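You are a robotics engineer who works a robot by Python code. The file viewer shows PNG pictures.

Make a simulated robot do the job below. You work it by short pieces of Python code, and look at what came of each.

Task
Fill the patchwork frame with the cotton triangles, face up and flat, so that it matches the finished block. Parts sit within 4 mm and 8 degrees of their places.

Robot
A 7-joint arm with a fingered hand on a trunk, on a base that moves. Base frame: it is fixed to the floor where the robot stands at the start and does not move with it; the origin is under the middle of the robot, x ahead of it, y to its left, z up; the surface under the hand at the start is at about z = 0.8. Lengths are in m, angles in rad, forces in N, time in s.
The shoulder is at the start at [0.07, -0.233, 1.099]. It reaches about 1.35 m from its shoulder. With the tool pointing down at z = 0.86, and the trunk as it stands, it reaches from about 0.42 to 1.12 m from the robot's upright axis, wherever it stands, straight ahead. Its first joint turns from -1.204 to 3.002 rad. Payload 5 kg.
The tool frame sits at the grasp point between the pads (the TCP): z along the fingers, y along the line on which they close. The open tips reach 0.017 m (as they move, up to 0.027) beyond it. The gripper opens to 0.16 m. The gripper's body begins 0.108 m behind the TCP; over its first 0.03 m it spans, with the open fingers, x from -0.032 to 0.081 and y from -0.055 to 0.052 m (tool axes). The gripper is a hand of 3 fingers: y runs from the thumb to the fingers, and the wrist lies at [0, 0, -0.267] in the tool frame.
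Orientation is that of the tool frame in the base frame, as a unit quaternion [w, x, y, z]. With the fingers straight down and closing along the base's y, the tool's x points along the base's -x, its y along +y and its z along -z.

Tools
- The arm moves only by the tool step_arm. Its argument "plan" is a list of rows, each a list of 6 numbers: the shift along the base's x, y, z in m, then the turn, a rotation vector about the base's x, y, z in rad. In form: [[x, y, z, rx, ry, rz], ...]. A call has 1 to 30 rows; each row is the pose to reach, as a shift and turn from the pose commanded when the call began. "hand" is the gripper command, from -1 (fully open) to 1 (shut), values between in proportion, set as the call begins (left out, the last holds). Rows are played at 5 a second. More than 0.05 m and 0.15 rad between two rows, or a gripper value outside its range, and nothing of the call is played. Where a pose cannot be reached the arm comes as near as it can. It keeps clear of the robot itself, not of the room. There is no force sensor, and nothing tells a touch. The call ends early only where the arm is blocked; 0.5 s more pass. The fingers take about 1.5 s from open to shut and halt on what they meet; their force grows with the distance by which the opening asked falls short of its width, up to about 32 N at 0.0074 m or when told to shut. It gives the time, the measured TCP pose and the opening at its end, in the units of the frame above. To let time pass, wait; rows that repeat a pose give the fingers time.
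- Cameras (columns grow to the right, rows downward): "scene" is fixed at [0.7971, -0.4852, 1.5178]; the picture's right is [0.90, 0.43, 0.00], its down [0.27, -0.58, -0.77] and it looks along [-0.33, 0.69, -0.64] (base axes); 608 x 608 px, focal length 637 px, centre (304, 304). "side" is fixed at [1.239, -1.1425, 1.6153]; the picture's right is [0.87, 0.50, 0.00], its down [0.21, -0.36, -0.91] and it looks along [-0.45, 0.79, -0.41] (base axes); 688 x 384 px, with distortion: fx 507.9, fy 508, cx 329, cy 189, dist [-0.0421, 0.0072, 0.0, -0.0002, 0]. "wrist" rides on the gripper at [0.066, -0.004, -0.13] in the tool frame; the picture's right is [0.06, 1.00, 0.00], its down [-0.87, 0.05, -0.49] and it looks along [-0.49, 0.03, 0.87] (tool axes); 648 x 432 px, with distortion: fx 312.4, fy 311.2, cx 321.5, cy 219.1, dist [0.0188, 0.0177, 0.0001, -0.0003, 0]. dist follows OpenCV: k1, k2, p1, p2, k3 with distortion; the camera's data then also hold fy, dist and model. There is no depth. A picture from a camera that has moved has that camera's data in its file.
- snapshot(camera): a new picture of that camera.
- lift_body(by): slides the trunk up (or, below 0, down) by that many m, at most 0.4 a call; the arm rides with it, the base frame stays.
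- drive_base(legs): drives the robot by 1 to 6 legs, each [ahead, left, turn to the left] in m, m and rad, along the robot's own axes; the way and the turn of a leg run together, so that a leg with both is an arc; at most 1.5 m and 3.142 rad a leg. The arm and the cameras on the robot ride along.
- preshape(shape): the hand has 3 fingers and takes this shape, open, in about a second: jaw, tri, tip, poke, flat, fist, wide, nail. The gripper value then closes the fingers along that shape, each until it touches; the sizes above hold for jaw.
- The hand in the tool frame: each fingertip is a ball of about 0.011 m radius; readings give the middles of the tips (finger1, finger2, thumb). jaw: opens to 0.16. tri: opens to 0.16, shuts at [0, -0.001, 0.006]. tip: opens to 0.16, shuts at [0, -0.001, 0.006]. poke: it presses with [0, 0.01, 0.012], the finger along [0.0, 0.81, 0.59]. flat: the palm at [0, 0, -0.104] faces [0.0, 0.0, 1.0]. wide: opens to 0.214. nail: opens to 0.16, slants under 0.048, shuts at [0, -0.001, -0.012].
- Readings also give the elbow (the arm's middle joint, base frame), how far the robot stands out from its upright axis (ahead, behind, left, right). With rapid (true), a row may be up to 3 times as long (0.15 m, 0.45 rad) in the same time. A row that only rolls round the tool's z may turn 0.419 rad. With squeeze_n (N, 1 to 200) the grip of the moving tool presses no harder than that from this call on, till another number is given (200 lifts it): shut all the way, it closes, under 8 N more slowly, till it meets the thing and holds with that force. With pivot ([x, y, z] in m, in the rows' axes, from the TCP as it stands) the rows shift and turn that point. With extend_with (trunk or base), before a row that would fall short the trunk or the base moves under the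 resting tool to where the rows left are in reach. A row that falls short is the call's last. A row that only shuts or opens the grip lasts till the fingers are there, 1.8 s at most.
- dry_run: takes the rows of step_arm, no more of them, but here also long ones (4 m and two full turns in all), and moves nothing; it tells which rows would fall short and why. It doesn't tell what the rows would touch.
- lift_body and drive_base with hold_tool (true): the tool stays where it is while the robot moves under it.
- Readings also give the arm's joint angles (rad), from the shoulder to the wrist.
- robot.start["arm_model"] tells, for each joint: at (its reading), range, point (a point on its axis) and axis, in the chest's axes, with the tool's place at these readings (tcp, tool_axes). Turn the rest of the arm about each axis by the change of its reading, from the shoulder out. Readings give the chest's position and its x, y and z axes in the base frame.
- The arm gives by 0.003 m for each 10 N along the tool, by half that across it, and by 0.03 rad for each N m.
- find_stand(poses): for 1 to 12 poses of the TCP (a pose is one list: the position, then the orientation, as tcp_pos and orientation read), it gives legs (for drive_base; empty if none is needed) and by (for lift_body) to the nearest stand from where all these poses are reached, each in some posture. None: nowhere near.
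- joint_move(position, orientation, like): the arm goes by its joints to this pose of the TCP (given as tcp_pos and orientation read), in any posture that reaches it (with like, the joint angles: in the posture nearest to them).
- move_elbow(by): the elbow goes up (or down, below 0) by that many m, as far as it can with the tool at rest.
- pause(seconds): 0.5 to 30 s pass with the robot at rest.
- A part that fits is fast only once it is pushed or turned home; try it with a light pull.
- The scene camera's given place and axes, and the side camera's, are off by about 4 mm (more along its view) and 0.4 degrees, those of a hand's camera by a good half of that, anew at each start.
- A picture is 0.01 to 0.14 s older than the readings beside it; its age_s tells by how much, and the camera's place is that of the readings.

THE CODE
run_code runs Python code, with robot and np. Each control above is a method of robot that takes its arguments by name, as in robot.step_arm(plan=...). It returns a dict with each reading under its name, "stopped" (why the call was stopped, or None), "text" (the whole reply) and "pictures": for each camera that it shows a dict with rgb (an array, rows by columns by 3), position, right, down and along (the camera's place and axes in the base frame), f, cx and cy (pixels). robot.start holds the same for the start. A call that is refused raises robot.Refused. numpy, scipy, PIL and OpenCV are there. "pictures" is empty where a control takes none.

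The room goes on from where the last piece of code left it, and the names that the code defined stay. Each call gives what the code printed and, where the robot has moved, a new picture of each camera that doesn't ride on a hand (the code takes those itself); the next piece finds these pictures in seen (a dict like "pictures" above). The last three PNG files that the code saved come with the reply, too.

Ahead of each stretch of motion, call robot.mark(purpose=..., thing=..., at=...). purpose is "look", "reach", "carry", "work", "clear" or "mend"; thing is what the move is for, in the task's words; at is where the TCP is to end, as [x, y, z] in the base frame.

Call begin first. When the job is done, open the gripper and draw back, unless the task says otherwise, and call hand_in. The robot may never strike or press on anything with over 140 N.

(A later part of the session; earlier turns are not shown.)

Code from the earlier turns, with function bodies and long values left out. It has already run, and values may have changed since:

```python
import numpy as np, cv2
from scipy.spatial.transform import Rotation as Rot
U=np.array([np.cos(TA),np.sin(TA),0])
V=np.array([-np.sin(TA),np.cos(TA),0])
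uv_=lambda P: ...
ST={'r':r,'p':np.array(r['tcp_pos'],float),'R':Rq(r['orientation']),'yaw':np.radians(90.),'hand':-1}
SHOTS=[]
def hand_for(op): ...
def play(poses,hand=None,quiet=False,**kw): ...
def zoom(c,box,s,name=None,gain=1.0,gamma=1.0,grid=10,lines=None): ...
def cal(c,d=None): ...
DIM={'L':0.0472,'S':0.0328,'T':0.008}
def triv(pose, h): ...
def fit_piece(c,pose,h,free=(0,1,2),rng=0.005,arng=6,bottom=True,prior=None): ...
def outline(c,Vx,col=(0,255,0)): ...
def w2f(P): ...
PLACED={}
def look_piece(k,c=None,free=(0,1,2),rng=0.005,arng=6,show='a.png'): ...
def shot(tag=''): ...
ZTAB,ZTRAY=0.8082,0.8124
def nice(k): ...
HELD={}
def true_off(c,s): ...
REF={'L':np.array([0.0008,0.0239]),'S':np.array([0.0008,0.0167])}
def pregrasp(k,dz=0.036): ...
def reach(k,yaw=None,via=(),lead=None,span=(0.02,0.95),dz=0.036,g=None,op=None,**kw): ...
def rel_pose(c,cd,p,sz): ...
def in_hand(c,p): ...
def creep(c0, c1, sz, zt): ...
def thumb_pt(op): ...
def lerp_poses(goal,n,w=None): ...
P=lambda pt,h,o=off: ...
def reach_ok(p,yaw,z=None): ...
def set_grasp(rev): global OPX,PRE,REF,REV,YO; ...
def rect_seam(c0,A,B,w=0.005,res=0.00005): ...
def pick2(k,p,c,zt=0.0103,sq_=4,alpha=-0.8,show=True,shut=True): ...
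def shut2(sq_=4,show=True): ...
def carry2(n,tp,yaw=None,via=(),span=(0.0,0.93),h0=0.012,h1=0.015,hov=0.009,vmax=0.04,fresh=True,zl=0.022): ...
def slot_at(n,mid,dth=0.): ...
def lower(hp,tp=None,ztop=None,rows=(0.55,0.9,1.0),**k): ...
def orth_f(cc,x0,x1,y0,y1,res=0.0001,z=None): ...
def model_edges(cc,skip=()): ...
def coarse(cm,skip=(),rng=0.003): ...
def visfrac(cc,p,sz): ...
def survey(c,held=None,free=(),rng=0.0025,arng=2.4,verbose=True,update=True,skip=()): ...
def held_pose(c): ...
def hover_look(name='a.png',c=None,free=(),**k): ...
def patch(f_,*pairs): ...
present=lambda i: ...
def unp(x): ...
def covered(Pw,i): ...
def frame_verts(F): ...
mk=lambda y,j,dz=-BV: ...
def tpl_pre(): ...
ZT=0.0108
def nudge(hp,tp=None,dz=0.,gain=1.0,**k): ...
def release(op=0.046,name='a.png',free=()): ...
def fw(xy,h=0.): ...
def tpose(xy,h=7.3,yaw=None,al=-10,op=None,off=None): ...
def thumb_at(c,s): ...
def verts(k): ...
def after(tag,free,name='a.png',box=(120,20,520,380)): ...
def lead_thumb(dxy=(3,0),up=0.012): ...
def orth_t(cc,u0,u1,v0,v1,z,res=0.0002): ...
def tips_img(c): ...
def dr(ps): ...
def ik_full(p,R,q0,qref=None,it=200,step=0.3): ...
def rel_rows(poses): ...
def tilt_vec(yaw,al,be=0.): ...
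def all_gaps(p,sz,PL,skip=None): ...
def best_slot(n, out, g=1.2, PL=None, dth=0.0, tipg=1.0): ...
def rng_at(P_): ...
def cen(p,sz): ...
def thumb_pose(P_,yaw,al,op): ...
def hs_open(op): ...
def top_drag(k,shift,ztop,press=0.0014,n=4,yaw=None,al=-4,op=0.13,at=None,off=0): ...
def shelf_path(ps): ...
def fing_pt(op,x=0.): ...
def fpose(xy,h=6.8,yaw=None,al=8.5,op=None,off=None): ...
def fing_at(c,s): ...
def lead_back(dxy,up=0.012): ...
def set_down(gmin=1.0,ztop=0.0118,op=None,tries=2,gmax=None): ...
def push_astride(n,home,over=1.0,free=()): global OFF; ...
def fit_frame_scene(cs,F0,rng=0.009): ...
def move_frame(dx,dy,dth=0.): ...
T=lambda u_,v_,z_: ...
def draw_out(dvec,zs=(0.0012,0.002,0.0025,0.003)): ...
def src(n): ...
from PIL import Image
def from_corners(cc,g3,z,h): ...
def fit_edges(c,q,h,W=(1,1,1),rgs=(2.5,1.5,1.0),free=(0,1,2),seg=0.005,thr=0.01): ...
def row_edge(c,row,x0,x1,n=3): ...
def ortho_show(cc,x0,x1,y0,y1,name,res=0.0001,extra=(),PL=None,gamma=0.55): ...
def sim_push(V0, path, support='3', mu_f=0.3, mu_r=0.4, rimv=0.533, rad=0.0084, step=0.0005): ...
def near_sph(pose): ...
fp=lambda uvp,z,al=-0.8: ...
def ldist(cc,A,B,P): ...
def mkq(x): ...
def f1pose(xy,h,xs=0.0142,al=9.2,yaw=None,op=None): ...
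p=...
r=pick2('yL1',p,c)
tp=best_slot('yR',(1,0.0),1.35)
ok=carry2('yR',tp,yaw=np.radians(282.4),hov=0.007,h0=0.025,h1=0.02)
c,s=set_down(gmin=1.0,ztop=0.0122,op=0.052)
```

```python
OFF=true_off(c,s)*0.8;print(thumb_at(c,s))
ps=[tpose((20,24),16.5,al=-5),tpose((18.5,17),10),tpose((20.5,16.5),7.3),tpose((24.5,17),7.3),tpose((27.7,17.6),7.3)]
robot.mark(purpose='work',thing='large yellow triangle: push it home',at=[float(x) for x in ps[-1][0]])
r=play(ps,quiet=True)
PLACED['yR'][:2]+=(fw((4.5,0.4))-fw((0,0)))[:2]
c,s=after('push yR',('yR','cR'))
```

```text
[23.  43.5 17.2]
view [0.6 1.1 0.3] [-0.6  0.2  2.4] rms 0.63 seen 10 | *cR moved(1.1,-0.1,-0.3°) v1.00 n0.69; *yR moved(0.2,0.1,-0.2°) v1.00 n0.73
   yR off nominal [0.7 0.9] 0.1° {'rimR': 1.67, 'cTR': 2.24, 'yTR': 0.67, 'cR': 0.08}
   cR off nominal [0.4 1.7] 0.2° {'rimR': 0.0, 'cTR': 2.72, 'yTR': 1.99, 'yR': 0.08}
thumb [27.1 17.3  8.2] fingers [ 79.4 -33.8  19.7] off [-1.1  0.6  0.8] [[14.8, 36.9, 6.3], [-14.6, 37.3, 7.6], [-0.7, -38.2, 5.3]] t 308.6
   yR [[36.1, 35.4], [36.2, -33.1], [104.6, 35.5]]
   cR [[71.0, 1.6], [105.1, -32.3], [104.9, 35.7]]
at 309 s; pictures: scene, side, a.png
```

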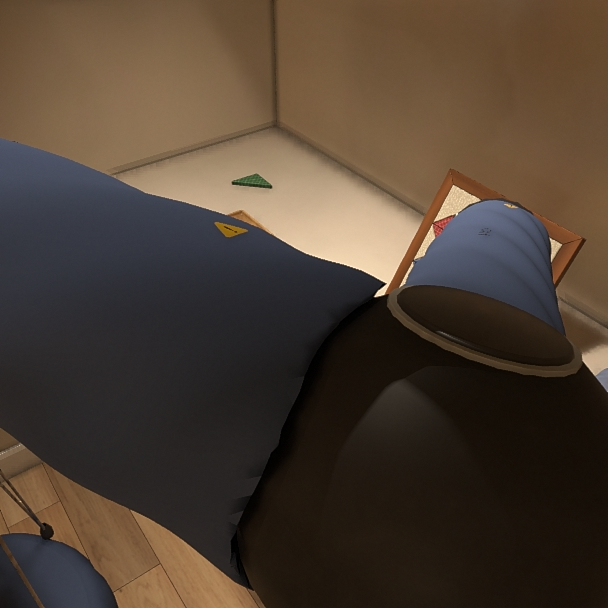

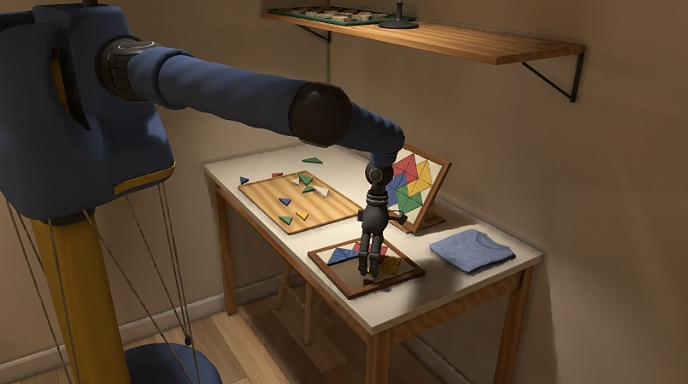

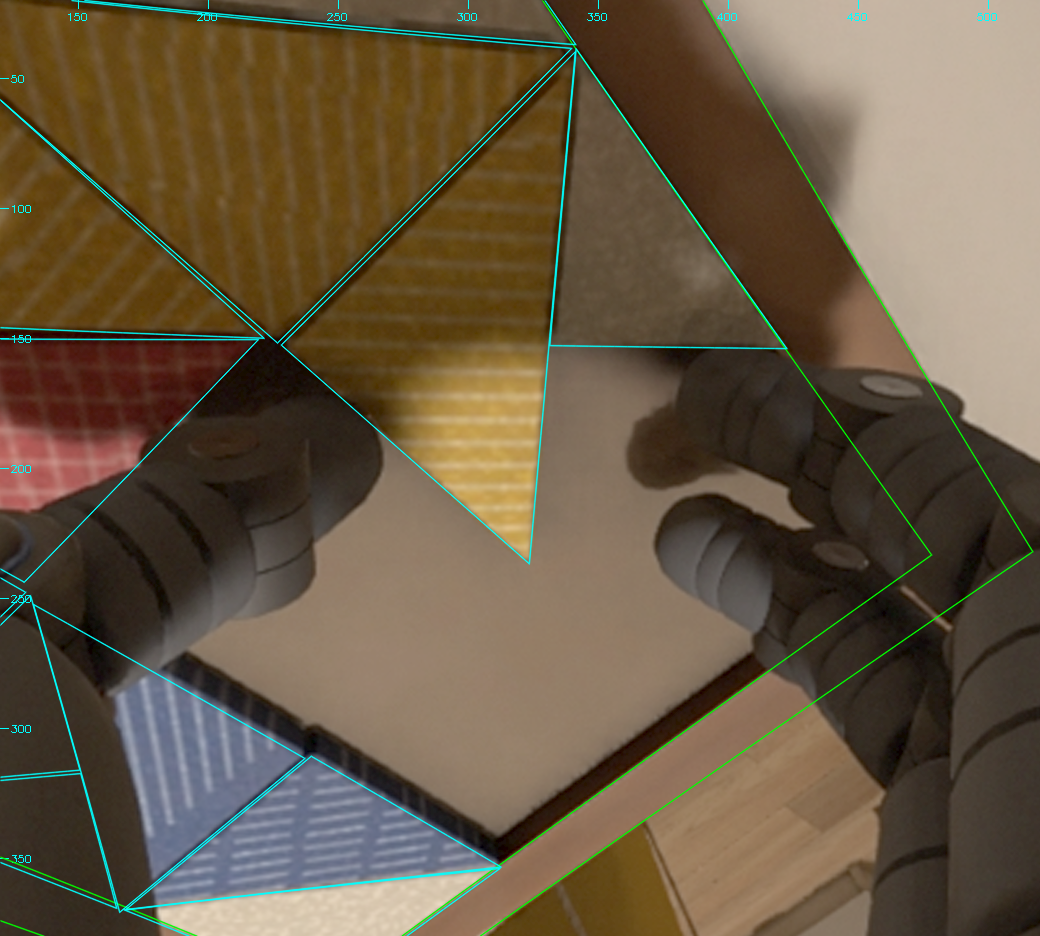

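```python
set_grasp(False)
ok=reach('gS2',lead=lead_back((-3,0)),h0=0.025,yaw=np.radians(146),dz=0.040,op=0.027)
if ok:
    p,c=look_piece('gS2',show=None)
    zoom(c,(150,0,500,330),3,'a.png',gamma=0.6,grid=50,lines=[outline(c,triv(p,DIM['S'])[0])])
    Image.fromarray(orth_t(cal(c),0.02,0.20,0.40,0.545,ZTRAY,0.0002)).save('b.png')
    print(np.round([uv_(x)[:2] for x in triv(p,DIM['S'])[0]],4))
```

```text
yaw 283 -> 146
rows 23 block/wall clear [0.115, 0.335] z [0.836 0.845 0.851 0.864 0.857 0.852] zmax 0.864 shelf 0.087
t 314.1 tcp [0.2932, 0.3623, 0.8523] err mm [-0.1 -1.3 -0.1] mrad [-6. -1. -1.] open 0.0268 q [ 1.59  0.52 -1.94  1.82 -1.22 -0.07  1.56] elb [0.48 0.39 1.36] 
shelf 0.065
gS2 [0.3026 0.3569 148.1 deg z 0.8124 tilt 0.0 0.0] -> [0.3003 0.3564 149.0 deg z 0.8124 tilt 0.0 0.0] [4, 8, 4] 0.4 [-0.33, -0.27, -0.47]
[[0.0639 0.4574]
 [0.096  0.4217]
 [0.0996 0.4896]]
at 314 s; pictures: scene, side, a.png, b.png
```

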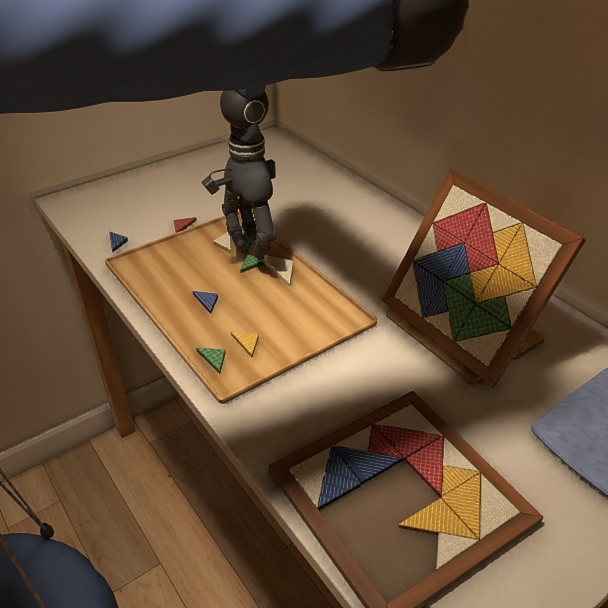

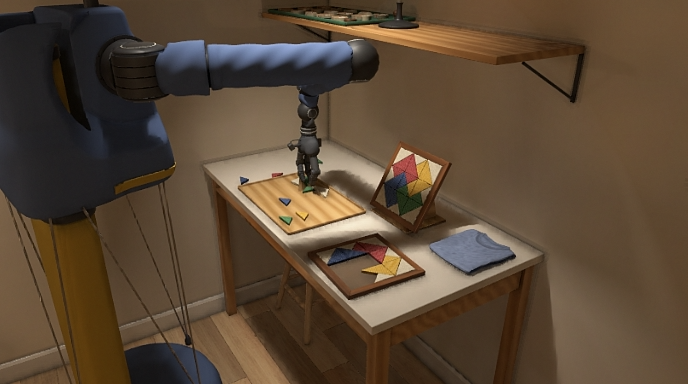

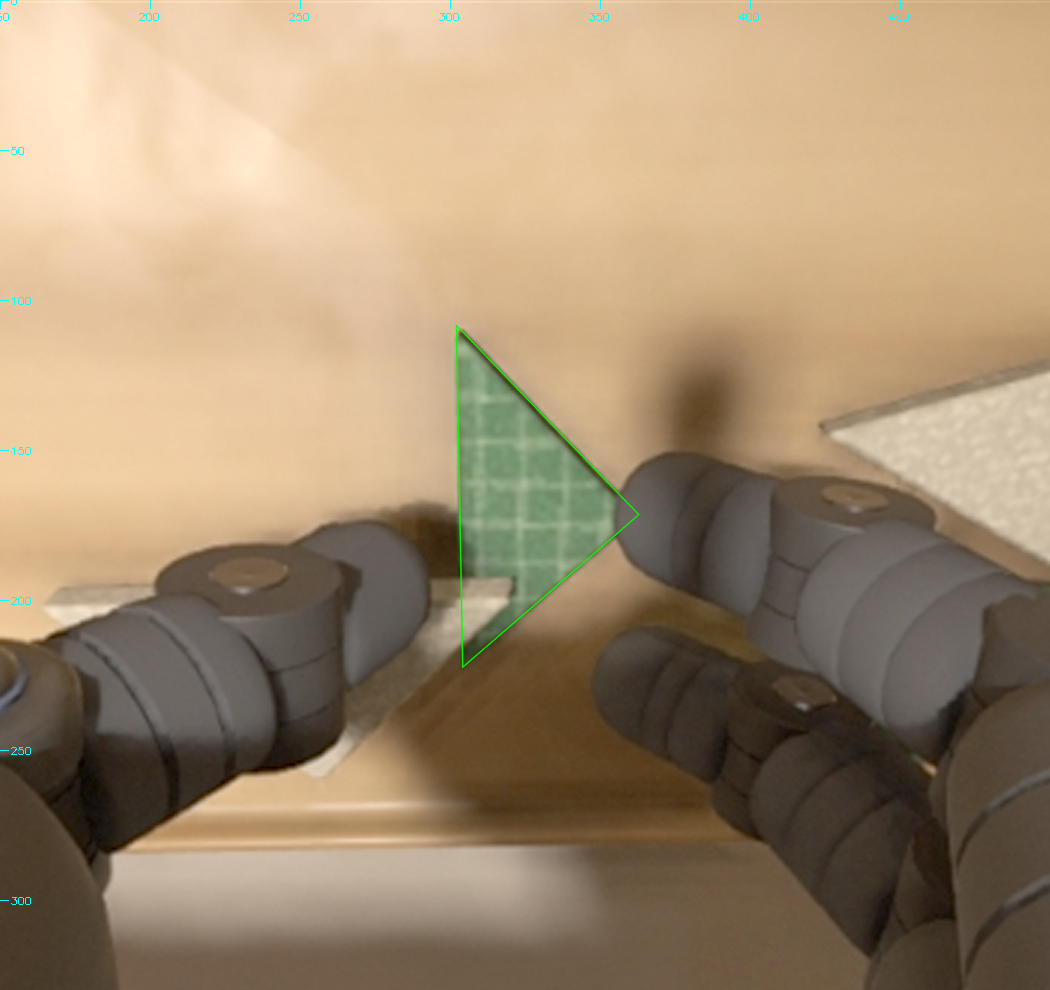

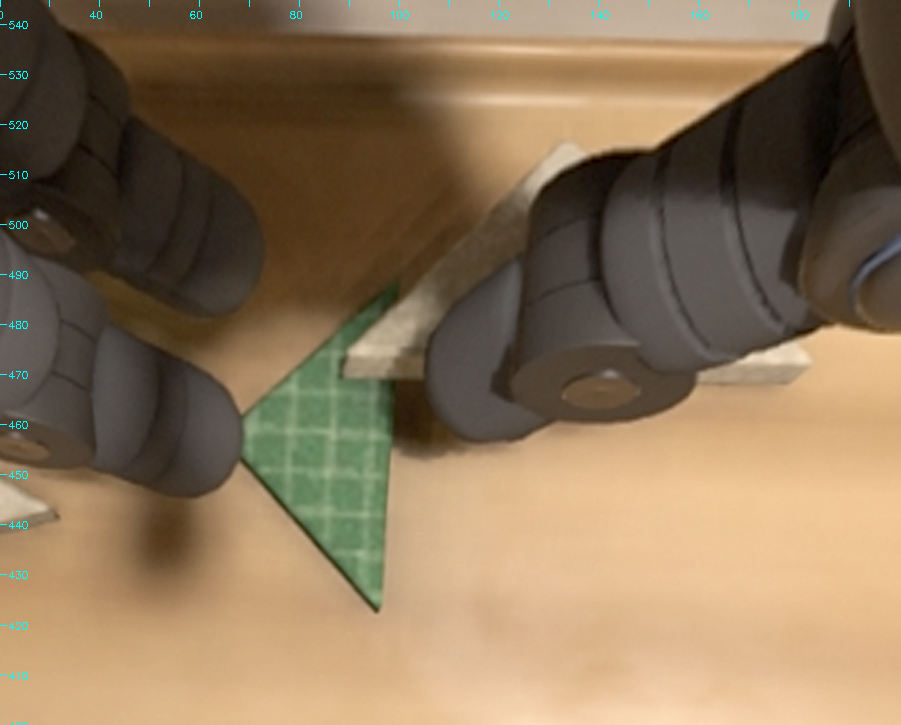

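```python
keep=REF['S'].copy();REF['S']=keep+[-0.0010,0]
try: r=pick2('gS2',p,c,zt=0.0106)
finally: REF['S']=keep
if r: print(tips_img(HELD['shut']))
```

```text
near: to go [-0.1  0.4 -4.1] z bias -0.3 off [-0.4  0.8 -0.2]
down: in tool [  1.1 -11.4  11. ] give -0.54 op 0.0226 [[14.9, 22.0, 7.1], [-13.4, 21.9, 7.2], [0.0, -22.8, 5.8]] cmd z over top 10.5
shut 0.0145 (want 0.0180) [[14.8, 16.3, 6.0], [-14.7, 18.9, 6.5], [0.5, -20.2, 4.6]] in tool [  1.9 -12.1  11.1] t 317.2
(array([ 16.6743,  19.4141, -21.9193]), np.float64(16.96350308446881))
at 317 s; pictures: scene, side, a.png
```

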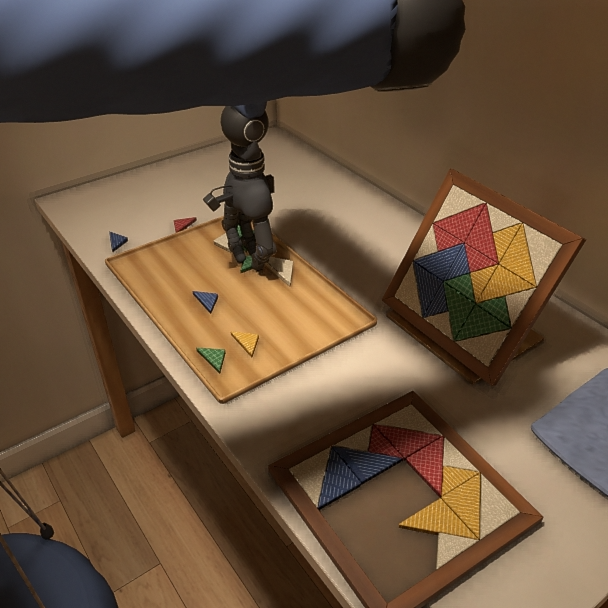

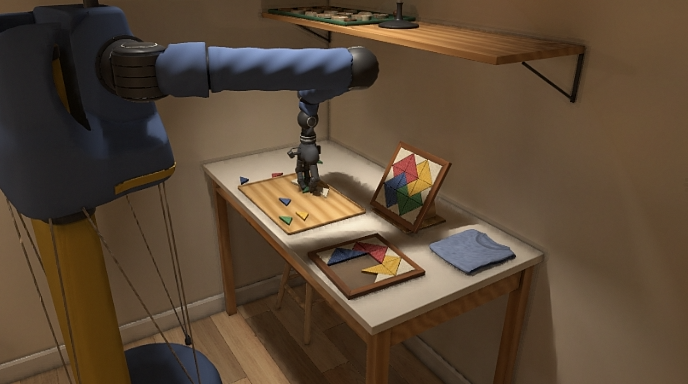

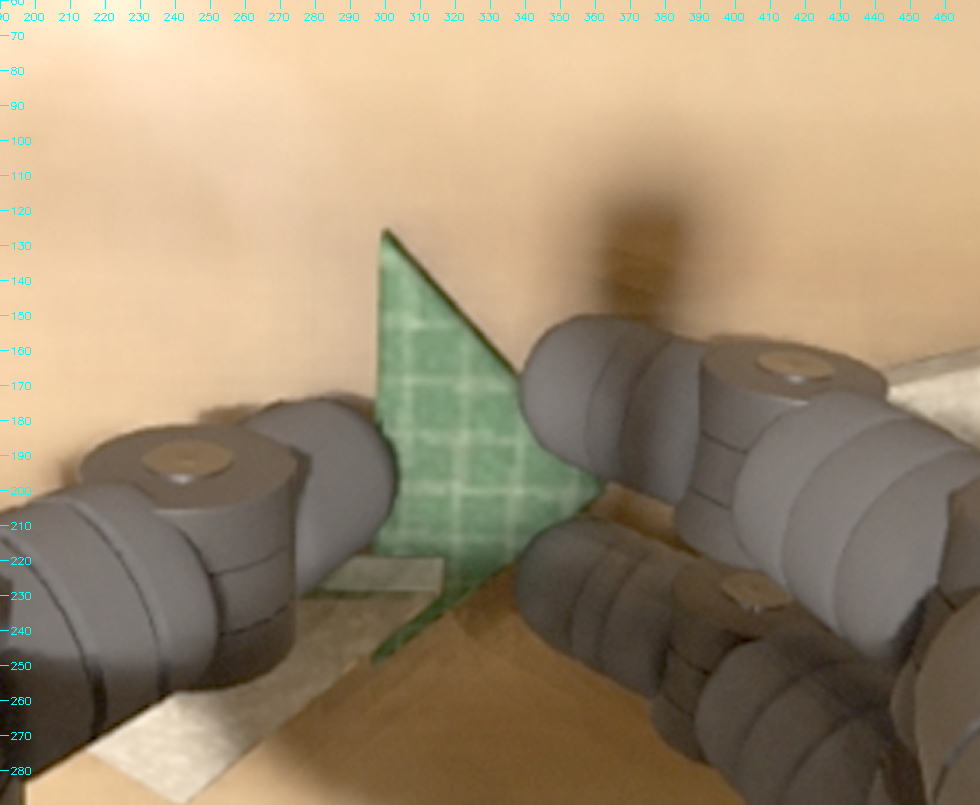

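```python
c2=shot('shut gS2');print(tips_img(c2))
ims=[zoom(x,(260,115,400,265),5,None,gamma=0.6) for x in (SHOTS[115],c2)]
Image.fromarray(np.hstack(ims)).save('a.png')
for x in (HELD['down'],c2):
    q,inf=fit_piece(x,p,DIM['S'],rng=0.002,arng=3);print(np.round(in_hand(x,q)*1e3,1),inf['mean'],inf['n'],x['tcp'][2],x['tcp_r'][2],x['cmd'][2],np.round(x['cmdR'].T@Rot.from_matrix(x['Rt']@x['cmdR'].T).as_rotvec()*1e3,1))
```

```text
(array([ 16.6393,  19.3597, -22.0224]), np.float64(17.02184085551272))
[ -1.  -11.8  12.5   2.7] [-0.02, -0.02, -0.02] [3, 3, 3] 0.82503560832148 0.8253 0.8229138946324246 [ 1.1  2.2 -0.5]
[  1.  -11.9  13.1  41.4] [-0.28, -0.29, -0.18] [2, 3, 2] 0.8256486942383026 0.8258 0.8229138946324246 [ 1.9  3.4 -0.4]
at 317 s; pictures: a.png
```

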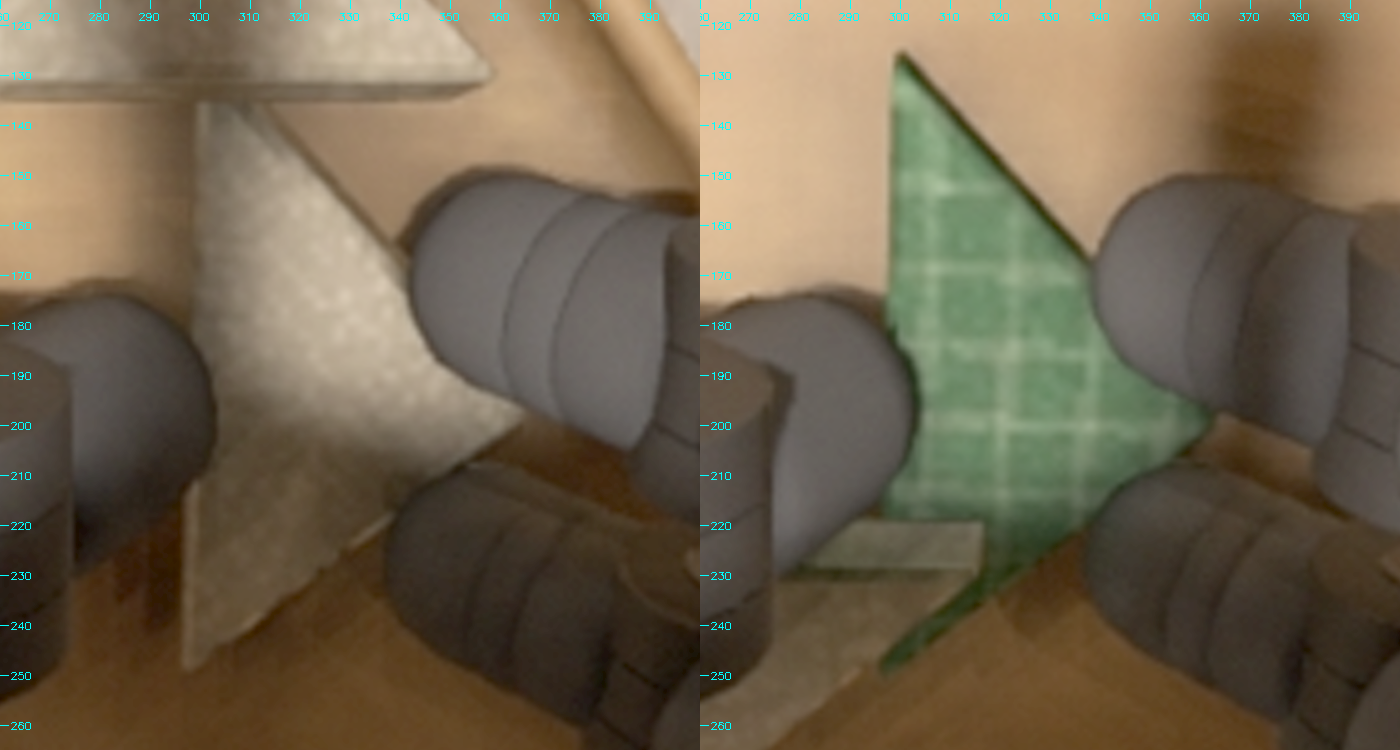

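```python
HELD['shut']=c2
c=draw_out(-V*0.032-U*0.003,zs=(0.0010,0.0015,0.0015,0.0015));print(tips_img(c),c['tips'])
zoom(c,(150,60,500,340),3,'a.png',gamma=0.6,grid=50)
sc=robot.snapshot(camera='scene')['pictures']['scene'];zoom(sc,(200,205,320,305),8,'b.png',gamma=0.7)
```

```text
0.0156 (array([-0.2 , -0.07,  0.07]), -0.56)
(array([ 16.2873,  19.5183, -20.2529]), np.float64(15.155702817988548)) [[ 0.0151  0.0163  0.0056]
 [-0.0156  0.0177  0.0074]
 [ 0.0005 -0.0202  0.0046]]
at 319 s; pictures: scene, side, a.png, b.png
```

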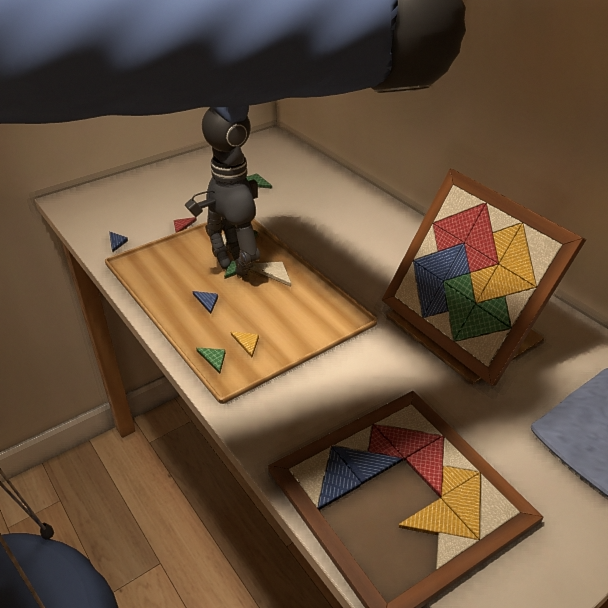

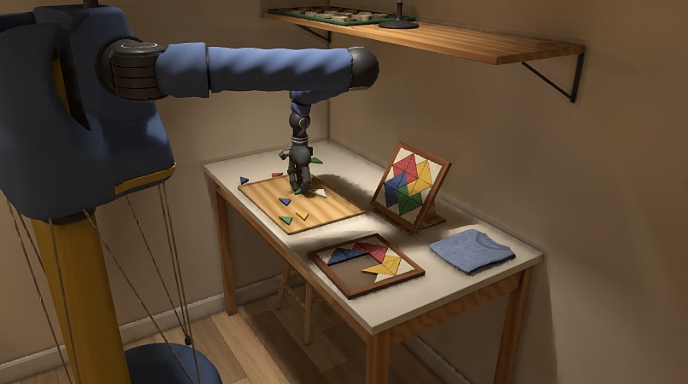

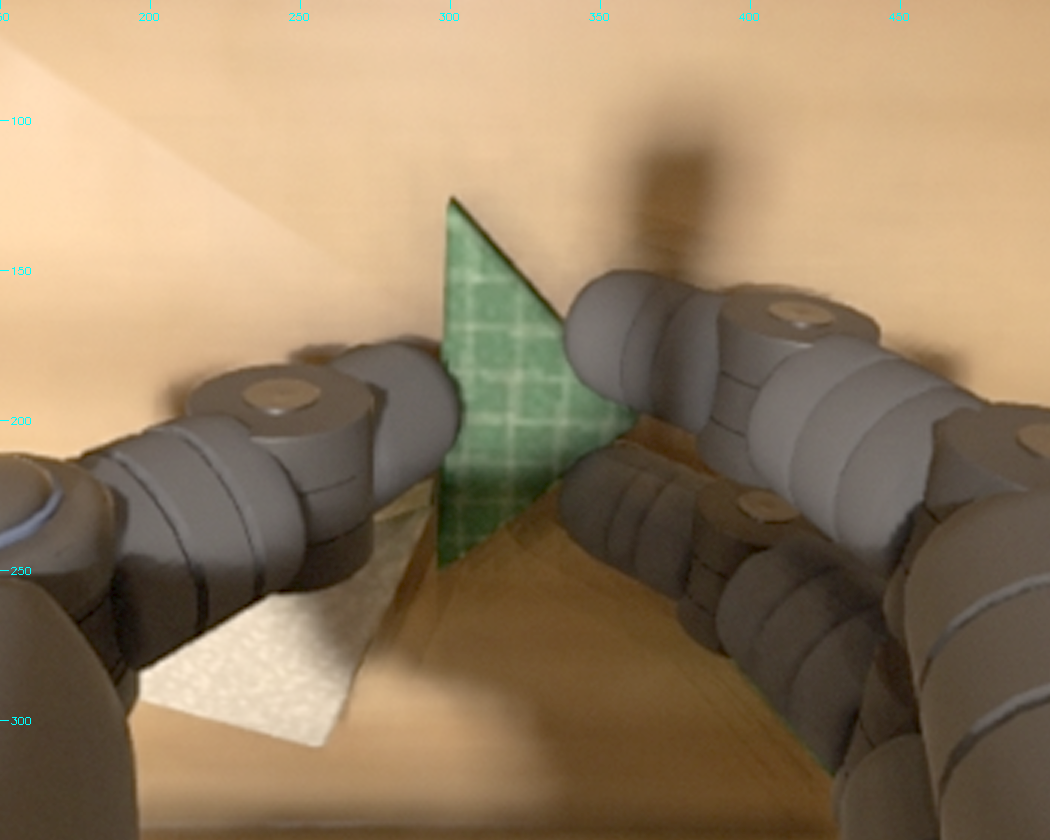

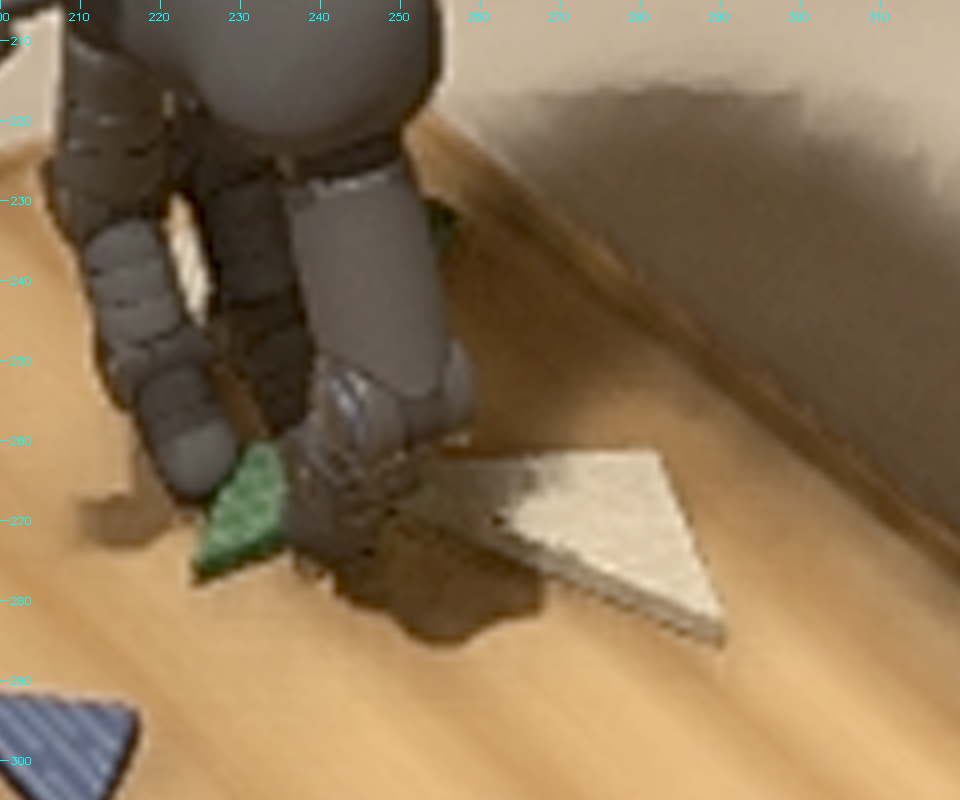

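```python
robot.mark(purpose='mend',thing=nice('gS2')+': take a deeper grip',at=[float(ST['p'][0]),float(ST['p'][1]),0.8235])
R=ST['R'];g=ST['p'].copy();g[2]=0.8214;g-=R[:,0]*0.0010
r=play([(ST['p']-[0,0,0.0010],R,ST['yaw']),(ST['p']-[0,0,0.0012],R,ST['yaw']),(g,R,ST['yaw'])],hand=hand_for(0.0235),quiet=True)
cd=shot('down gS2 b');q0=p.copy();q0[:2]+=(-V*0.032-U*0.003)[:2]
q,inf=fit_piece(cd,q0,DIM['S'],rng=0.003,arng=4);print(r['opening'],np.round(in_hand(cd,q)*1e3,1),inf['mean'],inf['n'],cd['tcp'][2],cd['tcp_r'][2],cd['cmd'][2])
pos,x=rel_pose(HELD['down'],cd,p,'S') if False else (None,None)
ims=[zoom(x,(260,115,400,265),5,None,gamma=0.6) for x in (HELD['down'],cd)]
Image.fromarray(np.hstack(ims)).save('a.png');print(creep(HELD['down'],cd,'S',ZT))
```

```text
0.0229 [  0.2 -13.8  10.7  -2.9] [0.14, 0.18, 0.2] [3, 4, 3] 0.8232453455243646 0.8233 0.8213998734235036
(array([ 0.66, -1.95, -0.58]), -0.27)
at 320 s; pictures: scene, side, a.png
```

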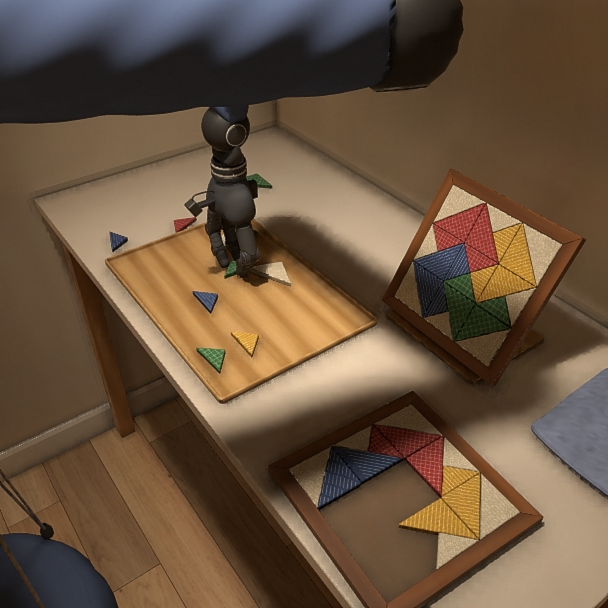

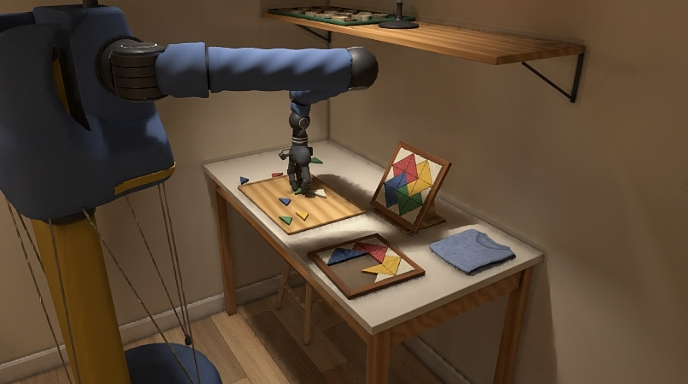

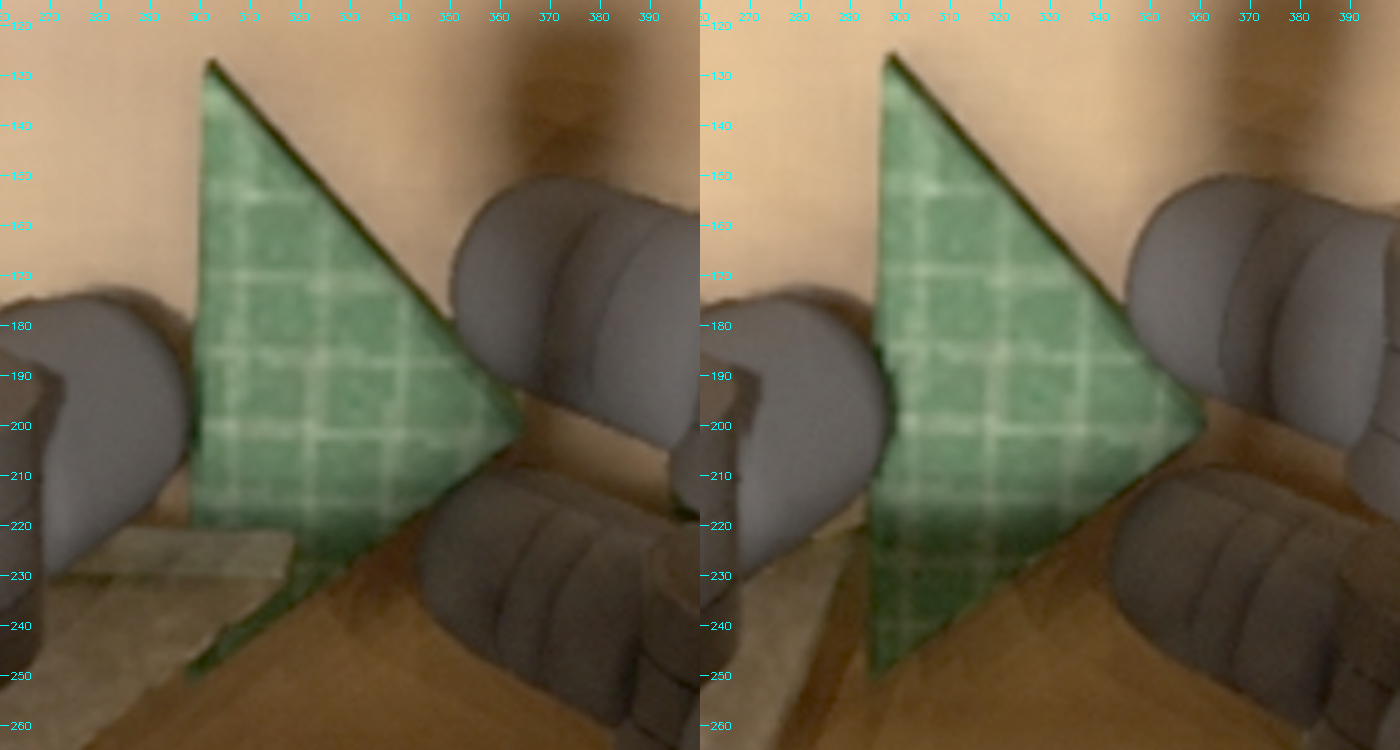

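```python
r=play([(ST['p'],ST['R'],ST['yaw'])],hand=1,squeeze_n=4,quiet=True);cs_=shot('shut gS2 b');print(r['opening'],tips_img(cs_),creep(c2,cs_,'S',ZT))
ims=[zoom(x,(260,115,400,265),5,None,gamma=0.6) for x in (SHOTS[115],cs_)]
Image.fromarray(np.hstack(ims)).save('a.png')
```

```text
0.0185 (array([ 14.5721,  17.2971, -24.9466]), np.float64(17.881220755686527)) (array([ 0.13, -3.45, -0.69]), -0.03)
at 321 s; pictures: scene, side, a.png
```

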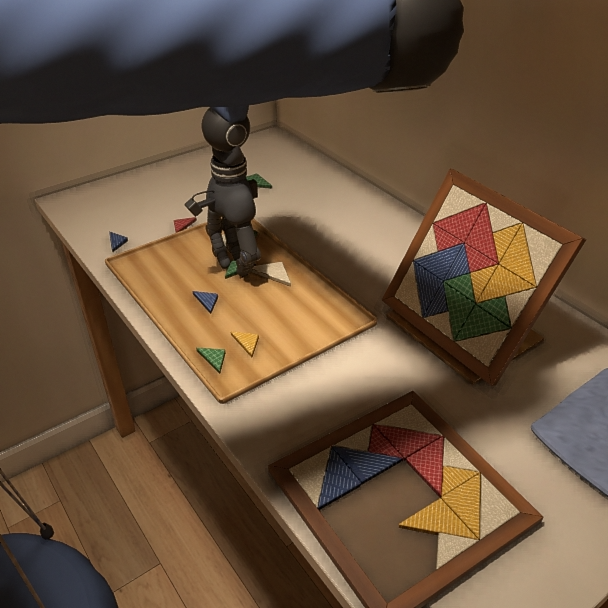

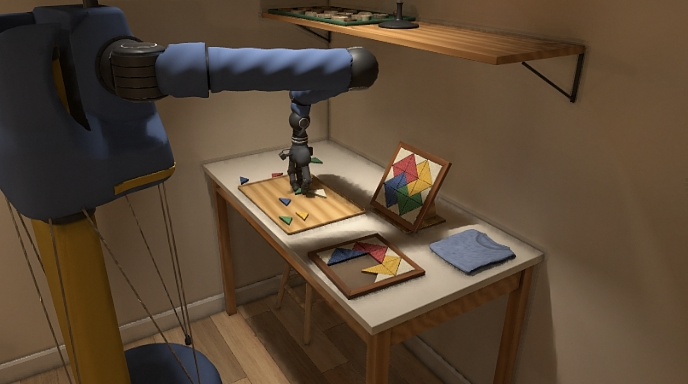

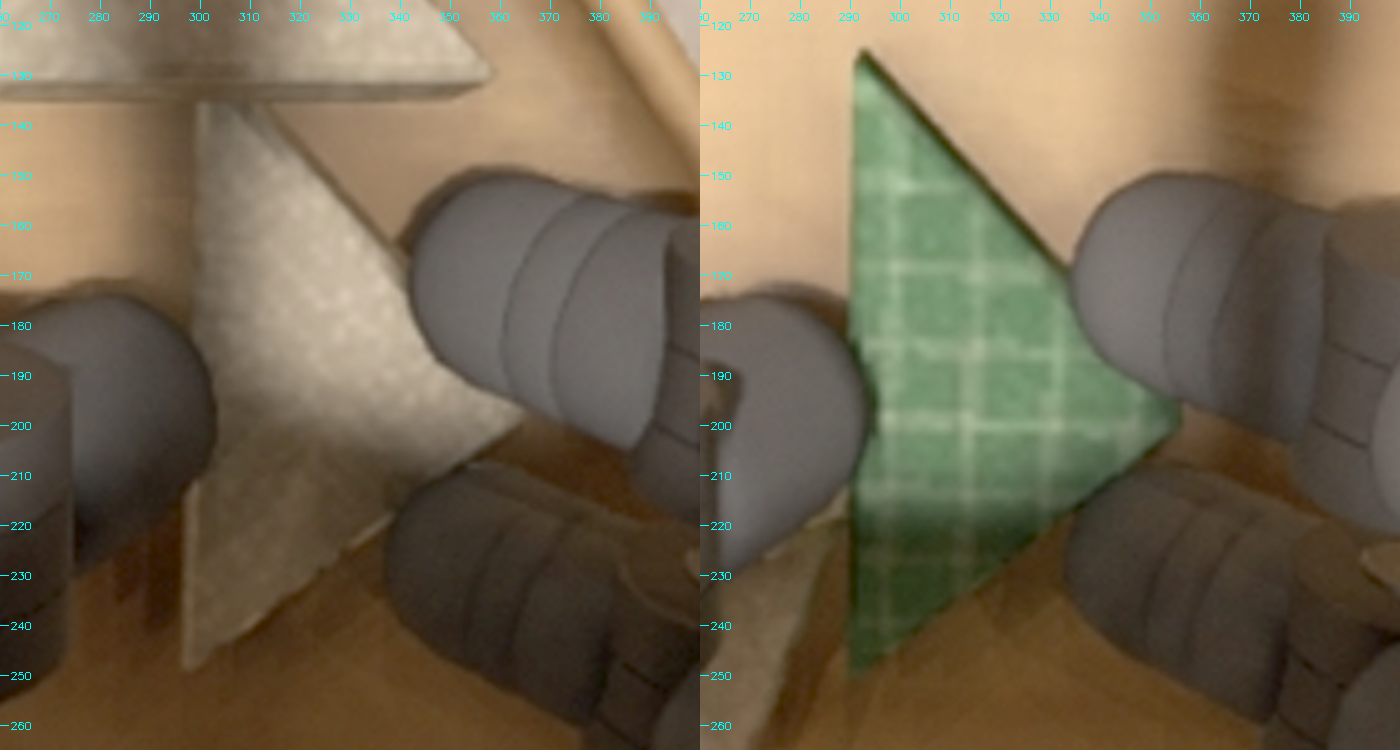

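```python
HELD.update(p=q.copy(),pre=cd,shut=cs_,op=0.0175,zt=ZT);HELD.pop('T',None)
patch(held_pose,("q,n=tex_find(cc,HELD['T'],p,sz,0.004,4)","q,n=tex_find(cc,HELD['T'],p,sz,HELD.get('rng',0.004),4)"));HELD['rng']=0.0052
tp=best_slot('gR',(0,1),1.35)
ok=carry2('gR',tp,yaw=np.radians(57.4),hov=0.007,h0=0.025,h1=0.02)
if ok: c,s,hp=hover_look()
```

```text
gR target off nominal [0.9  0.29] {'rimR': 1.35, 'cR': 1.43, 'yR': 1.35}
lift opening 0.0197 creep (array([ 0.07,  0.58, -0.33]), 0.04)
yaw 148 -> 57
rows 19 block/wall clear [0.143, 0.372] z [0.849 0.853 0.856 0.86  0.849 0.844] zmax 0.861 shelf 0.071
t 327.1 tcp [0.7529, -0.0564, 0.8451] err mm [ 0.1 -0.1  1.3] mrad [-5.  1. -3.] open 0.0196 q [ 1.57  1.63 -1.94  1.99 -1.23 -0.16  2.16] elb [ 0.88 -0.05  1.35] 
view [-0.   1.2  0.5] [ 0.6 -2.   1.1] rms 0.27 seen 5 | 
held ncc 0.86 in tool [ -0.3 -15.5] edge-tex [0.3 0.1] gaps {'rimR': 0.04, 'cR': 3.22} | off target (frame x,y) [ 1.31 -3.77] 0.10° top over rim 19.3 cmd z 0.8438
at 327 s; pictures: scene, side, a.png
```

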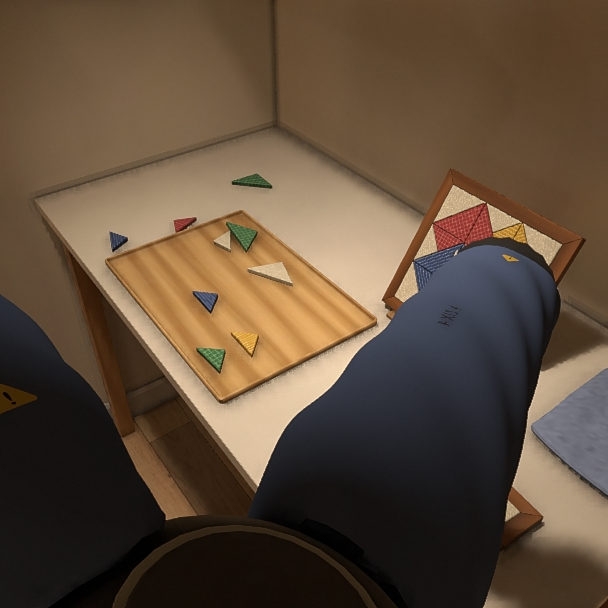

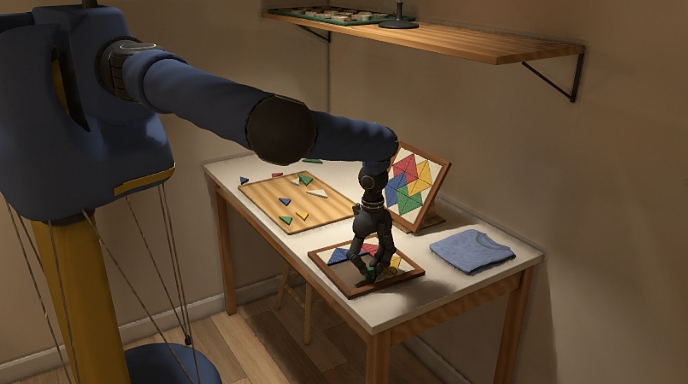

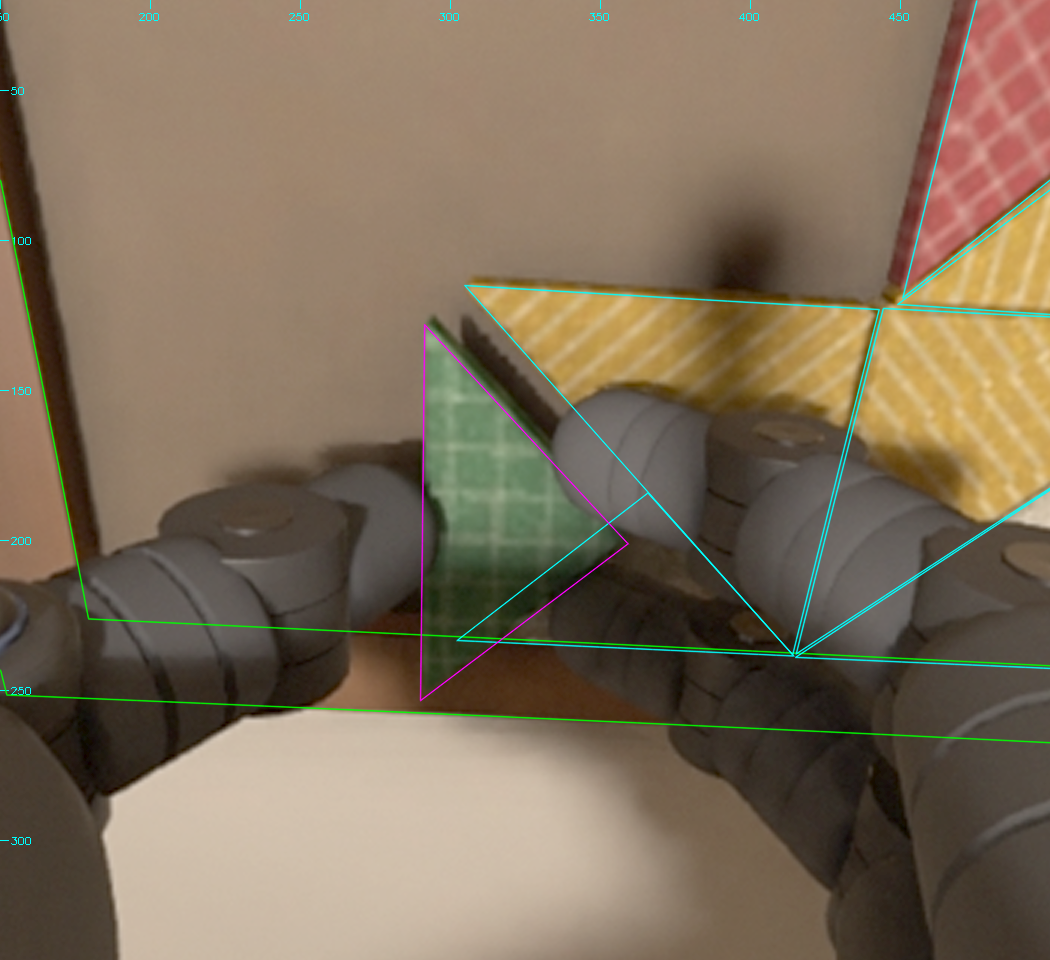

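```python
HELD['tp']=slot_at('gR',w2f(tp[:2])*1e3+[-0.15,-0.3])
c,s=set_down(gmin=1.0,ztop=0.0118,op=0.030,gmax=1.0)
```

```text
opening 0.0196 t 328.0
view [-0.7  1.4 -0.3] [-0.3 -2.2 -0.1] rms 0.36 seen 5 | 
held ncc 0.86 in tool [ -0.3 -15.4] edge-tex [0.4 0.3] gaps {'rimR': 1.57, 'cR': 1.89, 'yR': 1.36} | off target (frame x,y) [-0.07 -0.03] 0.16° top over rim 12.1 cmd z 0.8363
view [-0.8  1.4 -0.3] [-0.5 -2.2  0.4] rms 0.37 seen 7 | *gR moved(-0.4,-0.9,0.6°) v1.00 n0.90
   gR off nominal [ 0.3 -0.9] 0.8° {'rimR': 1.86, 'cR': 2.46, 'yR': 1.51}
opening 0.0303 t 329.0 landed - aimed (tool x,y) [ 0.4  -0.88] 0.62° ncc 0.90 | 6dof ncc 0.90 corner heights [-0.   0.  -0.1]
  same camera: [ 0.42 -0.91] [[69.9, -1.5], [36.4, -36.0], [104.4, -35.1]] off [0.2 0.7 0.6]
at 329 s; pictures: scene, side, a.png
```

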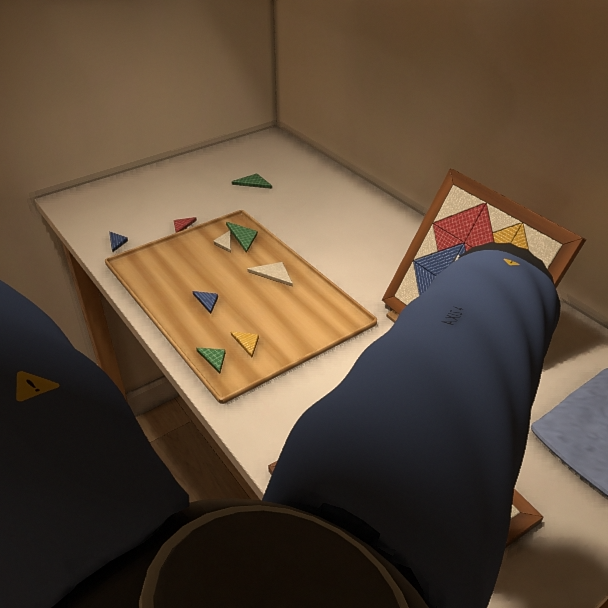

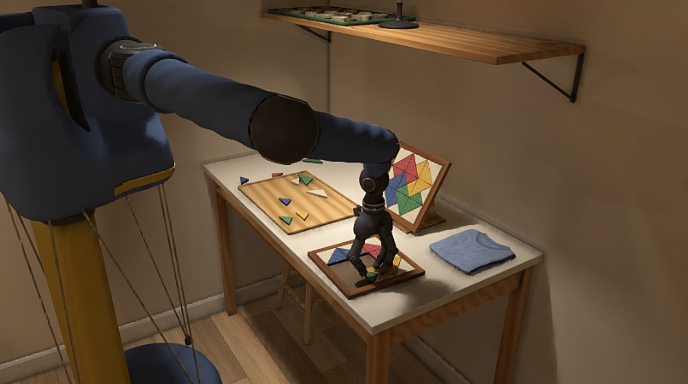

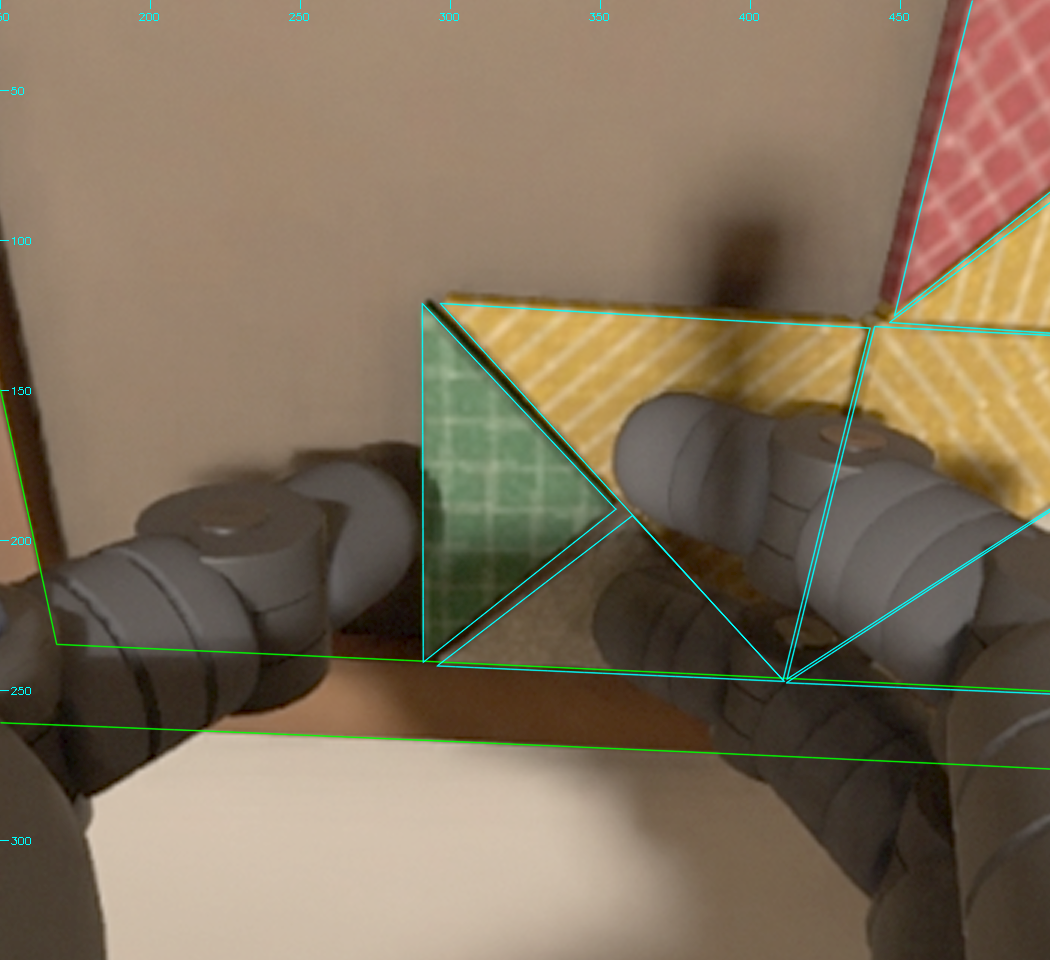

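```python
OFF=true_off(c,s)*0.8;print(thumb_at(c,s))
ps=[tpose((70.3,-48.5),12,al=-6),tpose((70.3,-47),7.3),tpose((70.4,-44),7.3),tpose((70.5,-42.0),7.3)]
robot.mark(purpose='work',thing='small green triangle: push it home',at=[float(x) for x in ps[-1][0]])
r=play(ps,quiet=True)
PLACED['gR'][:2]+=(fw((0.3,2.0))-fw((0,0)))[:2]
c,s=after('push gR',('gR',))
sc=robot.snapshot(camera='scene')['pictures']['scene']
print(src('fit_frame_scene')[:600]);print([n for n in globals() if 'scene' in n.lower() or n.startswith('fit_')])
```

```text
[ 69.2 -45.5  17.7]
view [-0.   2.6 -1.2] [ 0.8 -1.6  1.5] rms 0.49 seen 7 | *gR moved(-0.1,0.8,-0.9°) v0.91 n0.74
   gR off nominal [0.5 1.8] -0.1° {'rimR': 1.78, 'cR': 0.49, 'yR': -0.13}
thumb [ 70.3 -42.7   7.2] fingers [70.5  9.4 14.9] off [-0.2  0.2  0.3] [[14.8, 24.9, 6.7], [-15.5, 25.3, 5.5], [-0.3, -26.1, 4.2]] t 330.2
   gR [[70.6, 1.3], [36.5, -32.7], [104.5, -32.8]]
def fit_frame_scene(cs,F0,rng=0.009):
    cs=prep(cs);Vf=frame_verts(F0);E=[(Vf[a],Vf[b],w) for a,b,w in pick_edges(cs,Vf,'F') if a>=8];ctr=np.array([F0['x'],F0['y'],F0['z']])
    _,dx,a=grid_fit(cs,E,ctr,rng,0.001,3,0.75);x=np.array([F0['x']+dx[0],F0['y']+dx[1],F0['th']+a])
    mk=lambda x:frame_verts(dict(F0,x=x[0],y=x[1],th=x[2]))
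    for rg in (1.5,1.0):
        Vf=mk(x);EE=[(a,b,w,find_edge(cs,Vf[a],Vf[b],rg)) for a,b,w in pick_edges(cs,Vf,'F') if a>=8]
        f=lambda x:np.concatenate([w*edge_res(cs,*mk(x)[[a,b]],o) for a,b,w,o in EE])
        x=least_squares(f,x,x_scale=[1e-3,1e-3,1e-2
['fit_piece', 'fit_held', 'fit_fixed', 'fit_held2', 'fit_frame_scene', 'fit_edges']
at 330 s; pictures: scene, side, a.png
```

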